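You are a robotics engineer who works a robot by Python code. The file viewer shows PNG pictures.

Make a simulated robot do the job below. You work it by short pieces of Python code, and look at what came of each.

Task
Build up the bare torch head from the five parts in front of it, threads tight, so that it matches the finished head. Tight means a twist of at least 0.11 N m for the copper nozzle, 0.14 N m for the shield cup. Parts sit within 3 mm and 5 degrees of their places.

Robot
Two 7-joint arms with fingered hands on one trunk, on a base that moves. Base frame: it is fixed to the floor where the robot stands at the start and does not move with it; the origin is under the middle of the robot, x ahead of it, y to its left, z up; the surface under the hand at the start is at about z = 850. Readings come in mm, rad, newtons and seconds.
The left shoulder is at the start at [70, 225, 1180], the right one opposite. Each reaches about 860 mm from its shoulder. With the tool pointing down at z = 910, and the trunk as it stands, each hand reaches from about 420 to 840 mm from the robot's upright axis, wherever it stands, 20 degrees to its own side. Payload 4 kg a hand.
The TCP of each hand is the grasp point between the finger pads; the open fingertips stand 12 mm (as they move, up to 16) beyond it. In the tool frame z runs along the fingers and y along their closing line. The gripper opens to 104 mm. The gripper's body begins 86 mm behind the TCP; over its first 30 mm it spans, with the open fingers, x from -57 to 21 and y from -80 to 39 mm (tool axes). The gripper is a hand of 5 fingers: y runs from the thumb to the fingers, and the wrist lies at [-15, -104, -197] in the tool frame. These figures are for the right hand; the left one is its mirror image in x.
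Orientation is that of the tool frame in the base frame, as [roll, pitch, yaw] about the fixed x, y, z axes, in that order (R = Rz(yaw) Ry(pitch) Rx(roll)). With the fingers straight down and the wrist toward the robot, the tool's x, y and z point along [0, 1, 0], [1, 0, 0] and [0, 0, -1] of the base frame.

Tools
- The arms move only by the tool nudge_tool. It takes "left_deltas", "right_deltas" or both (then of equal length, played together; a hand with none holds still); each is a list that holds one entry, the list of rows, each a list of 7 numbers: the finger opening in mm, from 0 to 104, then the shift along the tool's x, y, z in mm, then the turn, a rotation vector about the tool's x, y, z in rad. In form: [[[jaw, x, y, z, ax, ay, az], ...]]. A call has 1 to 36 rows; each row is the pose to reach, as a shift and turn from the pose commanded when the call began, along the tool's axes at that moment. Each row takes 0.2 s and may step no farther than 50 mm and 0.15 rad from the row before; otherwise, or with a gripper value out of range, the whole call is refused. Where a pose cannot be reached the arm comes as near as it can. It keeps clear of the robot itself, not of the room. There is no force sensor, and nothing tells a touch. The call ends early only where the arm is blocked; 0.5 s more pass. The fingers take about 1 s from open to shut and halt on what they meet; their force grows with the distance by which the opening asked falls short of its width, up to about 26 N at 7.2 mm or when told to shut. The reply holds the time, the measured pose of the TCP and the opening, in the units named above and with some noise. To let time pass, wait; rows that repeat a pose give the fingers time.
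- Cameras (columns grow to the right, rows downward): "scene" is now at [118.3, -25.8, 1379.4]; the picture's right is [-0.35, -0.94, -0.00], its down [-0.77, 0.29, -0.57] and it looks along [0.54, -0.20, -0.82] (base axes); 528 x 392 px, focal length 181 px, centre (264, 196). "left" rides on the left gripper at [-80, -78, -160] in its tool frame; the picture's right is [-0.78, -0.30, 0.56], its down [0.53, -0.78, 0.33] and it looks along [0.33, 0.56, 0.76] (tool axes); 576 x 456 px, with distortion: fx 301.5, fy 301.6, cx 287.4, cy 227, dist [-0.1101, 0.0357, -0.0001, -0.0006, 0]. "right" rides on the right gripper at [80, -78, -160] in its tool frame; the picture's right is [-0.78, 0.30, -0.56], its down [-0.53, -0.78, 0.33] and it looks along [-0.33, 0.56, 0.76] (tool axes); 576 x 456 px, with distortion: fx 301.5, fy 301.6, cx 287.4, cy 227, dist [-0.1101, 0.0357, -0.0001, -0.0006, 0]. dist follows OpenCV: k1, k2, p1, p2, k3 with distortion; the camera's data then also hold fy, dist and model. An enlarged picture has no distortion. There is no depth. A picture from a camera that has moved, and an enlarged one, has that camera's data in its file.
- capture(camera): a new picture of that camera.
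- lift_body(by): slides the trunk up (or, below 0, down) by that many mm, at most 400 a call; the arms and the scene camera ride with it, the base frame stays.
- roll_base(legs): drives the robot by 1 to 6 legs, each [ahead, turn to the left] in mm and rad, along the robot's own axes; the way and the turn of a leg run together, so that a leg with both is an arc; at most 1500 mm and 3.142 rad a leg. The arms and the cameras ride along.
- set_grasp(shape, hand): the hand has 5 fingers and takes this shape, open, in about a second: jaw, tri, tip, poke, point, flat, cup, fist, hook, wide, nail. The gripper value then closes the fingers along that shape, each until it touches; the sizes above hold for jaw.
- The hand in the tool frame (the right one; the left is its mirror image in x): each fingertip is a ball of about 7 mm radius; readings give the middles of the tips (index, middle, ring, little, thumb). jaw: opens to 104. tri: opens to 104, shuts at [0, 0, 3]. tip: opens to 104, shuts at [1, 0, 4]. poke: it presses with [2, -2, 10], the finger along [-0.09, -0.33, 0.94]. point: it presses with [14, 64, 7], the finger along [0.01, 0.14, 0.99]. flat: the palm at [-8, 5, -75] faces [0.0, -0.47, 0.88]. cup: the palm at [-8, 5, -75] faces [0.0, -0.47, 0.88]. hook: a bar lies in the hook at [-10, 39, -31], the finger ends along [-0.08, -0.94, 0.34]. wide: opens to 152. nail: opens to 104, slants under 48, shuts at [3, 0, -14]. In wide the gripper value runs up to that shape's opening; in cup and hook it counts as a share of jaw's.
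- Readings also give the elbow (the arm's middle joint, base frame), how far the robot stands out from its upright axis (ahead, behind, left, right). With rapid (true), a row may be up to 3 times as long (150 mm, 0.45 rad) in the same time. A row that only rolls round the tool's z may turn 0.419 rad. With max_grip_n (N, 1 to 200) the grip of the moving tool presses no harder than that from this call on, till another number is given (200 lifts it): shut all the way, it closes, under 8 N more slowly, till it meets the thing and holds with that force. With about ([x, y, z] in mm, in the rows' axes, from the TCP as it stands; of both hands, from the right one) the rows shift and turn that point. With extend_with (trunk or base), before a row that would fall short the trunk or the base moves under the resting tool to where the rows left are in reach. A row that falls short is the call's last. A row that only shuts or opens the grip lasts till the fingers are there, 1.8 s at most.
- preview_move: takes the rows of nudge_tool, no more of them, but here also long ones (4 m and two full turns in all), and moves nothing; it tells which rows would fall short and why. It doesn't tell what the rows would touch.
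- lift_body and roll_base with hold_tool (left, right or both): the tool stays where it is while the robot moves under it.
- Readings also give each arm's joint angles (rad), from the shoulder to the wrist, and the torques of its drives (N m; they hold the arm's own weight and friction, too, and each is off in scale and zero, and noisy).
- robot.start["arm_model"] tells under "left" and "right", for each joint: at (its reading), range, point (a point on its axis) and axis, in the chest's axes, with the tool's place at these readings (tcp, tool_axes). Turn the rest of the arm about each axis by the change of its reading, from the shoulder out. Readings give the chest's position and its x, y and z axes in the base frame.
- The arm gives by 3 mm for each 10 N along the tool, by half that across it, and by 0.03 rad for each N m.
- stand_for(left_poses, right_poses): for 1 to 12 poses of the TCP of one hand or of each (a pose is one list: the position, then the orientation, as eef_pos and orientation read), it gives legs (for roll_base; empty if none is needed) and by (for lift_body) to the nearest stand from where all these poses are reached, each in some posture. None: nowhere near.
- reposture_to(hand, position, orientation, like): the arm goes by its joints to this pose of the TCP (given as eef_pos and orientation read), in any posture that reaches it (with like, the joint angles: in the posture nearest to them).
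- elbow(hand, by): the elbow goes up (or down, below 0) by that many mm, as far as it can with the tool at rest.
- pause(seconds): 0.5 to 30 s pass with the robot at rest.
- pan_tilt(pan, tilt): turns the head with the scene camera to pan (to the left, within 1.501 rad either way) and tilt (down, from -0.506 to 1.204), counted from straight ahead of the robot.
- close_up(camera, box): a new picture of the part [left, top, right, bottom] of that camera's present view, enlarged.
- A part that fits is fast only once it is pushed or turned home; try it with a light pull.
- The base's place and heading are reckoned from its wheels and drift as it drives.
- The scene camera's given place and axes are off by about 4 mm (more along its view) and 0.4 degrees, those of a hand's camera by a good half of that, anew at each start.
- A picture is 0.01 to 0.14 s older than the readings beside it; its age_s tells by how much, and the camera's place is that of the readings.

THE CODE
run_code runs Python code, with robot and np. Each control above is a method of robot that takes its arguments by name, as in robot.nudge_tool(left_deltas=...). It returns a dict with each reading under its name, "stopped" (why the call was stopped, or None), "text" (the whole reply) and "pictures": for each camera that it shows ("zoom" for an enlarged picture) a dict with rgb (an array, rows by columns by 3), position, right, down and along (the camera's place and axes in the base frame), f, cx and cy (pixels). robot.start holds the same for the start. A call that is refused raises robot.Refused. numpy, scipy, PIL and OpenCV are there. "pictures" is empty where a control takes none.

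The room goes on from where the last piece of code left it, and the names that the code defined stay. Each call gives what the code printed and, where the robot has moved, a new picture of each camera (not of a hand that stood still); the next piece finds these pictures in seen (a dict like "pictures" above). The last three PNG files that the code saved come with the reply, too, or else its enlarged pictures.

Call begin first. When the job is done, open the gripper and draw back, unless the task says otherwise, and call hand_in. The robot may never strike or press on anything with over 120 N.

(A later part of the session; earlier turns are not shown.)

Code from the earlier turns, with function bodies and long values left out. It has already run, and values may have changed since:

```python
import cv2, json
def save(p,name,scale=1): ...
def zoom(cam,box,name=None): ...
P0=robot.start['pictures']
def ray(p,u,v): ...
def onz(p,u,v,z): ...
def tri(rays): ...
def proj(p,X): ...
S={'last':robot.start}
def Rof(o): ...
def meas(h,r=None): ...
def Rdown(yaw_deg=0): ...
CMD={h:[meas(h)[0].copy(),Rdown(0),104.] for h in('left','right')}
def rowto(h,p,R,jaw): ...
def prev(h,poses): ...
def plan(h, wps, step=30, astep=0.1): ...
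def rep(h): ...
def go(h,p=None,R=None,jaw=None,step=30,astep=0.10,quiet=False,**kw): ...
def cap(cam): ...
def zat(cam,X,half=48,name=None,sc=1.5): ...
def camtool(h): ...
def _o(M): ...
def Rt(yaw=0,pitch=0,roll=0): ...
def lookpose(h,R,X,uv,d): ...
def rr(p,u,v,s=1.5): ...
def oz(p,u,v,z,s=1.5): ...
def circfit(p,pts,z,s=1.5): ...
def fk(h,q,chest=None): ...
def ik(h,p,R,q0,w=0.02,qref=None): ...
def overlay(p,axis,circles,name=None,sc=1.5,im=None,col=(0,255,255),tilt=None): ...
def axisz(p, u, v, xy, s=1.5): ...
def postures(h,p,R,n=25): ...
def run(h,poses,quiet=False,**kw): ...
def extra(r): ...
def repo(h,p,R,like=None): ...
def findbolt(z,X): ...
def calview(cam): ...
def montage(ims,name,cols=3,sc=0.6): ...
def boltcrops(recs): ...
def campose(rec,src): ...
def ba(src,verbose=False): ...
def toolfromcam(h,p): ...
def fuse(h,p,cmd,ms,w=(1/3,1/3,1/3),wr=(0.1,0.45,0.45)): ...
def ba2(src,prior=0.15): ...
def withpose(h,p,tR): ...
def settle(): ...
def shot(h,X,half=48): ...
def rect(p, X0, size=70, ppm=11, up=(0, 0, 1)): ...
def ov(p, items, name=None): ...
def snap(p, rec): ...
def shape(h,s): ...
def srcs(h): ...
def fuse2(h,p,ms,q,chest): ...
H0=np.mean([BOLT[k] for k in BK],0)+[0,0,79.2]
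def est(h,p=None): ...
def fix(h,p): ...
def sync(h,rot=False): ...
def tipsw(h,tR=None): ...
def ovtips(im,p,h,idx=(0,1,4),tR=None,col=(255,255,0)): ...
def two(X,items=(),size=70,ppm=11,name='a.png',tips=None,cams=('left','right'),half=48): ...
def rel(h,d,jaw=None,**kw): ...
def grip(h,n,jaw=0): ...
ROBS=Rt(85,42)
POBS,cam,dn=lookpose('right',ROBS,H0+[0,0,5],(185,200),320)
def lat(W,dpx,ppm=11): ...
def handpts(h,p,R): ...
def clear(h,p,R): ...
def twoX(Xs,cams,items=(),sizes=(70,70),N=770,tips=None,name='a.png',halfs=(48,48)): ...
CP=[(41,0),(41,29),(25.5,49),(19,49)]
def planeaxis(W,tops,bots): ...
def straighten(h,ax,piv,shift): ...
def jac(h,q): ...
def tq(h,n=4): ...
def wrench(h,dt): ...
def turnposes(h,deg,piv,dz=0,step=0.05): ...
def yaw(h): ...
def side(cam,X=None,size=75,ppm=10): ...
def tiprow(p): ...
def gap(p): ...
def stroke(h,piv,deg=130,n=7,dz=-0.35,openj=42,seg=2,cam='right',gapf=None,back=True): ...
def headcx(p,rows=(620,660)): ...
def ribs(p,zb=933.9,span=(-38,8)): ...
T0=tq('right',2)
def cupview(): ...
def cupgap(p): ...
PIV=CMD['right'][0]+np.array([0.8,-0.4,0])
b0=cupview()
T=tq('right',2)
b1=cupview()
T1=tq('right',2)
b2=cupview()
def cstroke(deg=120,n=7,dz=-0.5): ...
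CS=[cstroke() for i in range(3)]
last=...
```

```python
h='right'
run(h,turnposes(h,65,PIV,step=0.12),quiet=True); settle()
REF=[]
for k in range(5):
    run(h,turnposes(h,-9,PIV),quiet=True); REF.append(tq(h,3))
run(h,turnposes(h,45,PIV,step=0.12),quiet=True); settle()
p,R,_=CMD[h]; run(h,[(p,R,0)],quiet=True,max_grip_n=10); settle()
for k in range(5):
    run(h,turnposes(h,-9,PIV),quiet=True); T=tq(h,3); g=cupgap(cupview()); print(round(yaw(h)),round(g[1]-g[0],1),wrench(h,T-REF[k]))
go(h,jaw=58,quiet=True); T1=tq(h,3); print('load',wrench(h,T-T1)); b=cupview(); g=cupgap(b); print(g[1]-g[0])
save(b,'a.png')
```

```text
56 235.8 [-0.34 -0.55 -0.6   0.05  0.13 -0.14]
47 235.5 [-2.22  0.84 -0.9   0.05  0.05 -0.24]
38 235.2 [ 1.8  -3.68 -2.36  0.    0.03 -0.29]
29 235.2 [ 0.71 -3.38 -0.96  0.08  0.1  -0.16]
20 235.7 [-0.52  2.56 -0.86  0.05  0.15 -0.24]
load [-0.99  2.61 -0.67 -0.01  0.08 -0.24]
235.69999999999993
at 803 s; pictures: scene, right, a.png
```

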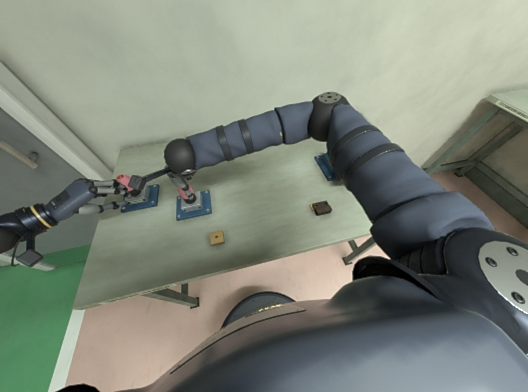

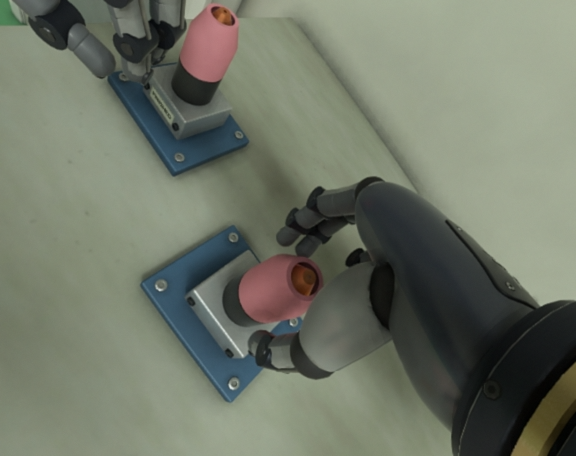

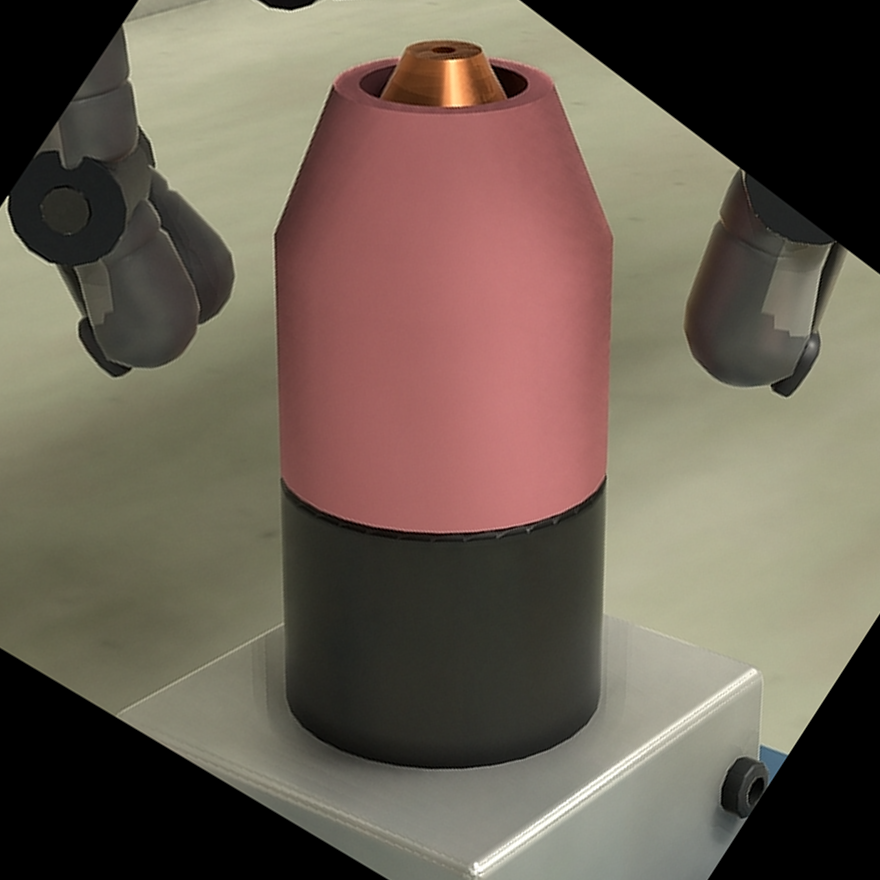

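```python
rel('right',[0,0,100],step=10); go('right',[540,-80,1060],Rt(70,20)); go('right',POBS+[-20,-40,40],ROBS,jaw=20); 
rel('left',[0,0,100],step=15); go('left',[480,330,1130],Rt(-30,0),jaw=104); settle()
FIN=np.array([634.9,273,H0[2]])
ims=[]
for X in(H0,FIN):
    p=rect(shot('right',X-[0,0,8],56),X-[0,0,8],110,7.5); ims.append(ov(p,[(X+[0,0,-18.5],CP+[(9,52.8)],(0,255,255))]))
montage(ims,'a.png',2,1)
go('right',[480,-250,1130],Rt(20,0),jaw=104); settle()
s=cap('scene'); montage([P0['scene']['rgb'],s['rgb']],'b.png',2,1.5)
zoom('scene',[100,150,240,255],'c.png');
```

```text
right t 805.8 pos [ 534.2   94.2 1048.8] err [ 1.71 -0.34 -0.51] rot err(mrad, base) [2.68 1.92 3.46] open 56.7
right t 808.2 pos [ 542.   -82.3 1060. ] err [ 2.  -2.3  0. ] rot err(mrad, base) [3.48 5.12 3.47] open 56.7
right t 809.7 pos [ 577.9  -93.9 1020.8] err [ 2.36 -2.58 -0.25] rot err(mrad, base) [-0.1   4.02  2.67] open 20.8
left t 811.5 pos [ 527.4  249.2 1087.6] err [-2.14  0.29  1.63] rot err(mrad, base) [2.56 2.64 1.4 ] open 12.1
left t 813.8 pos [ 478.1  328.9 1131.2] err [-1.9 -1.1  1.2] rot err(mrad, base) [ 3.76 -1.48  3.8 ] open 96.4
right t 819.2 pos [ 482.4 -251.9 1131.8] err [ 2.4 -1.9  1.8] rot err(mrad, base) [-5.94 -7.06  1.16] open 102.6
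at 821 s; pictures: scene, right, left, a.png, b.png, c.png
```

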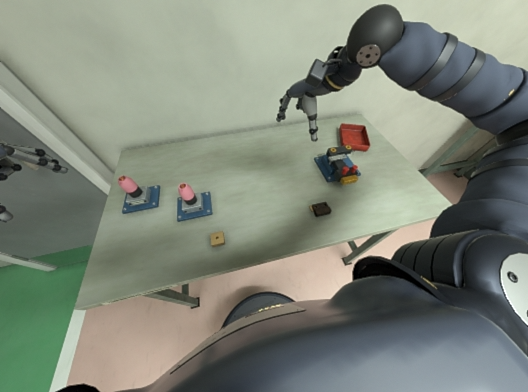

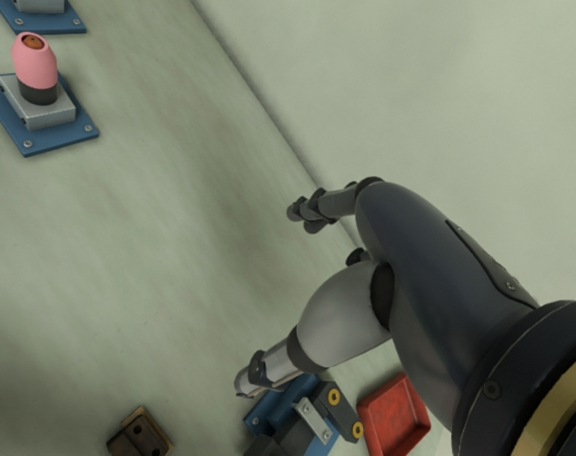

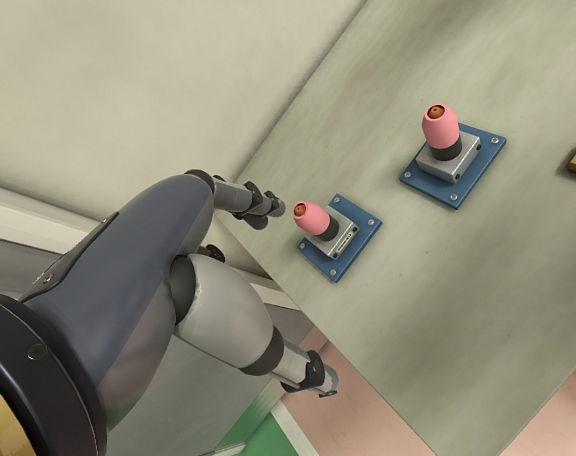

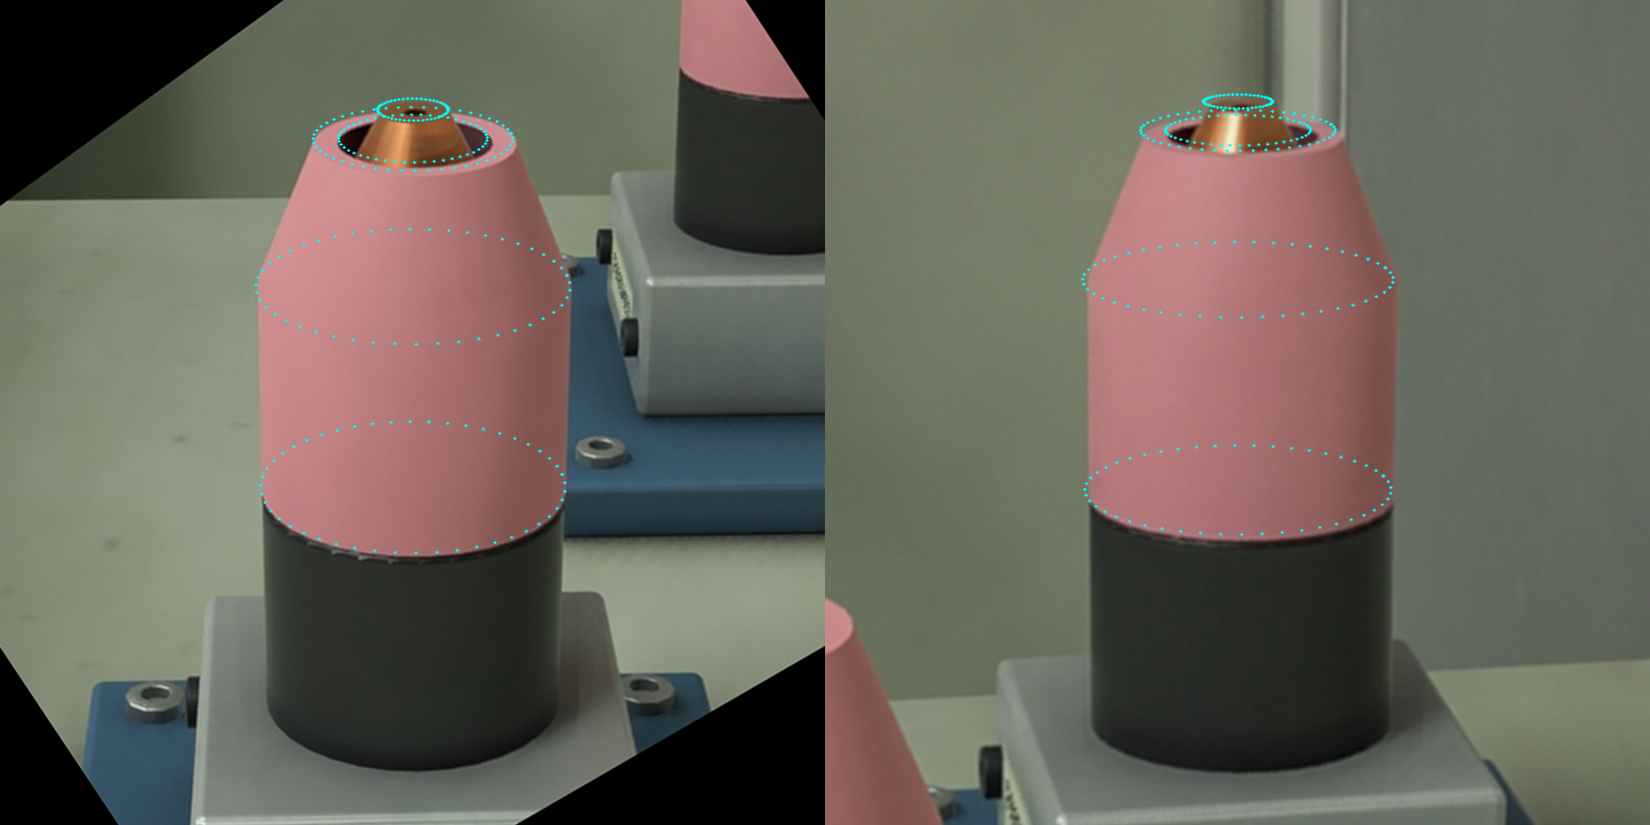

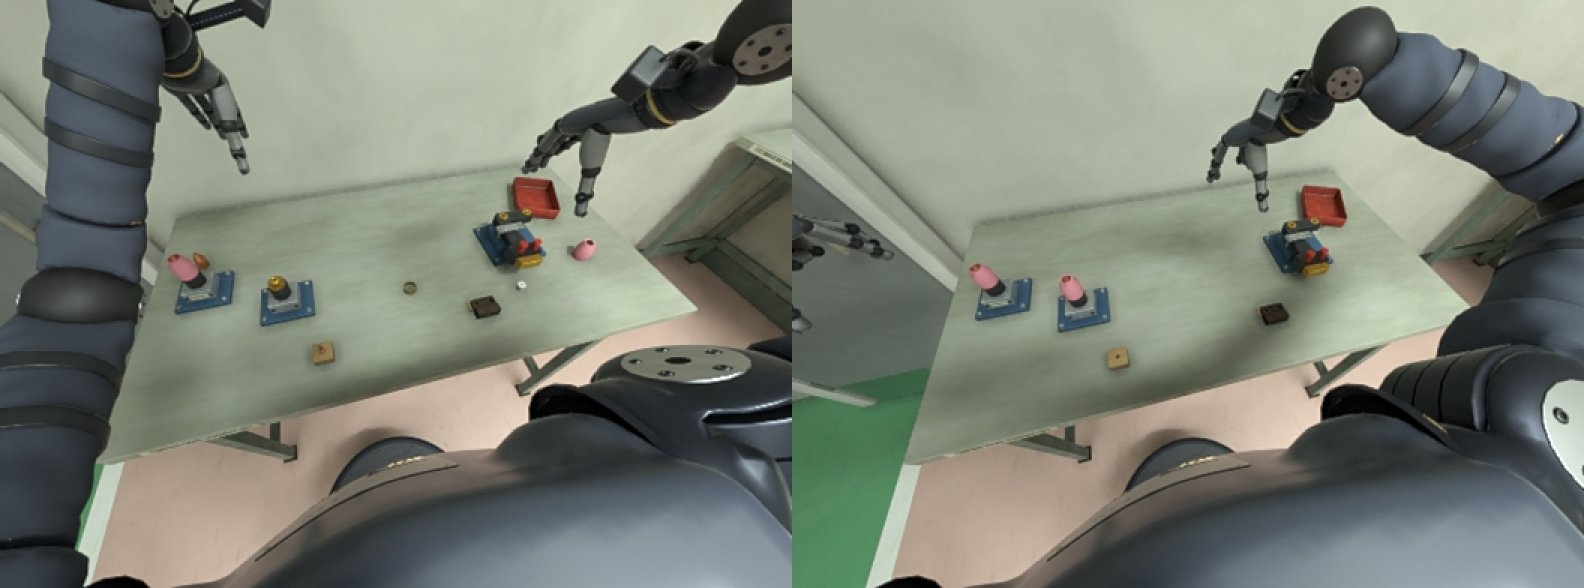

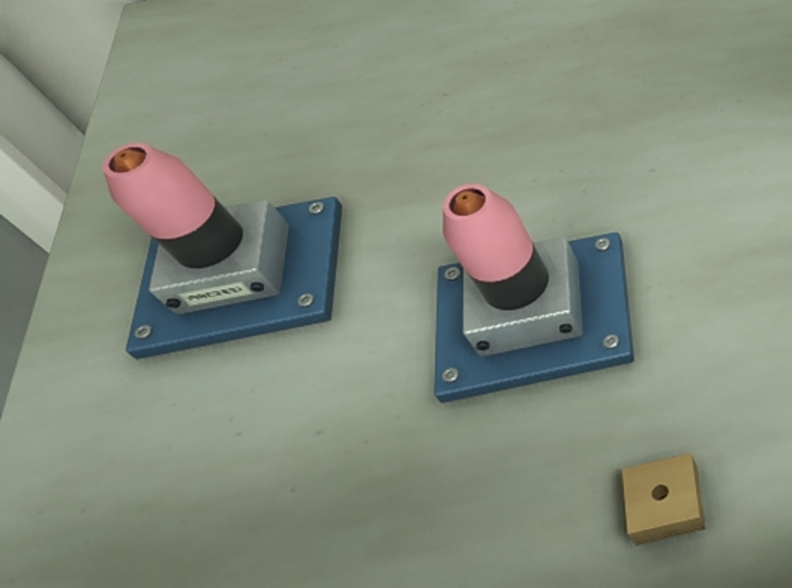

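Request:
hand_in()

```text
Handed in.
```

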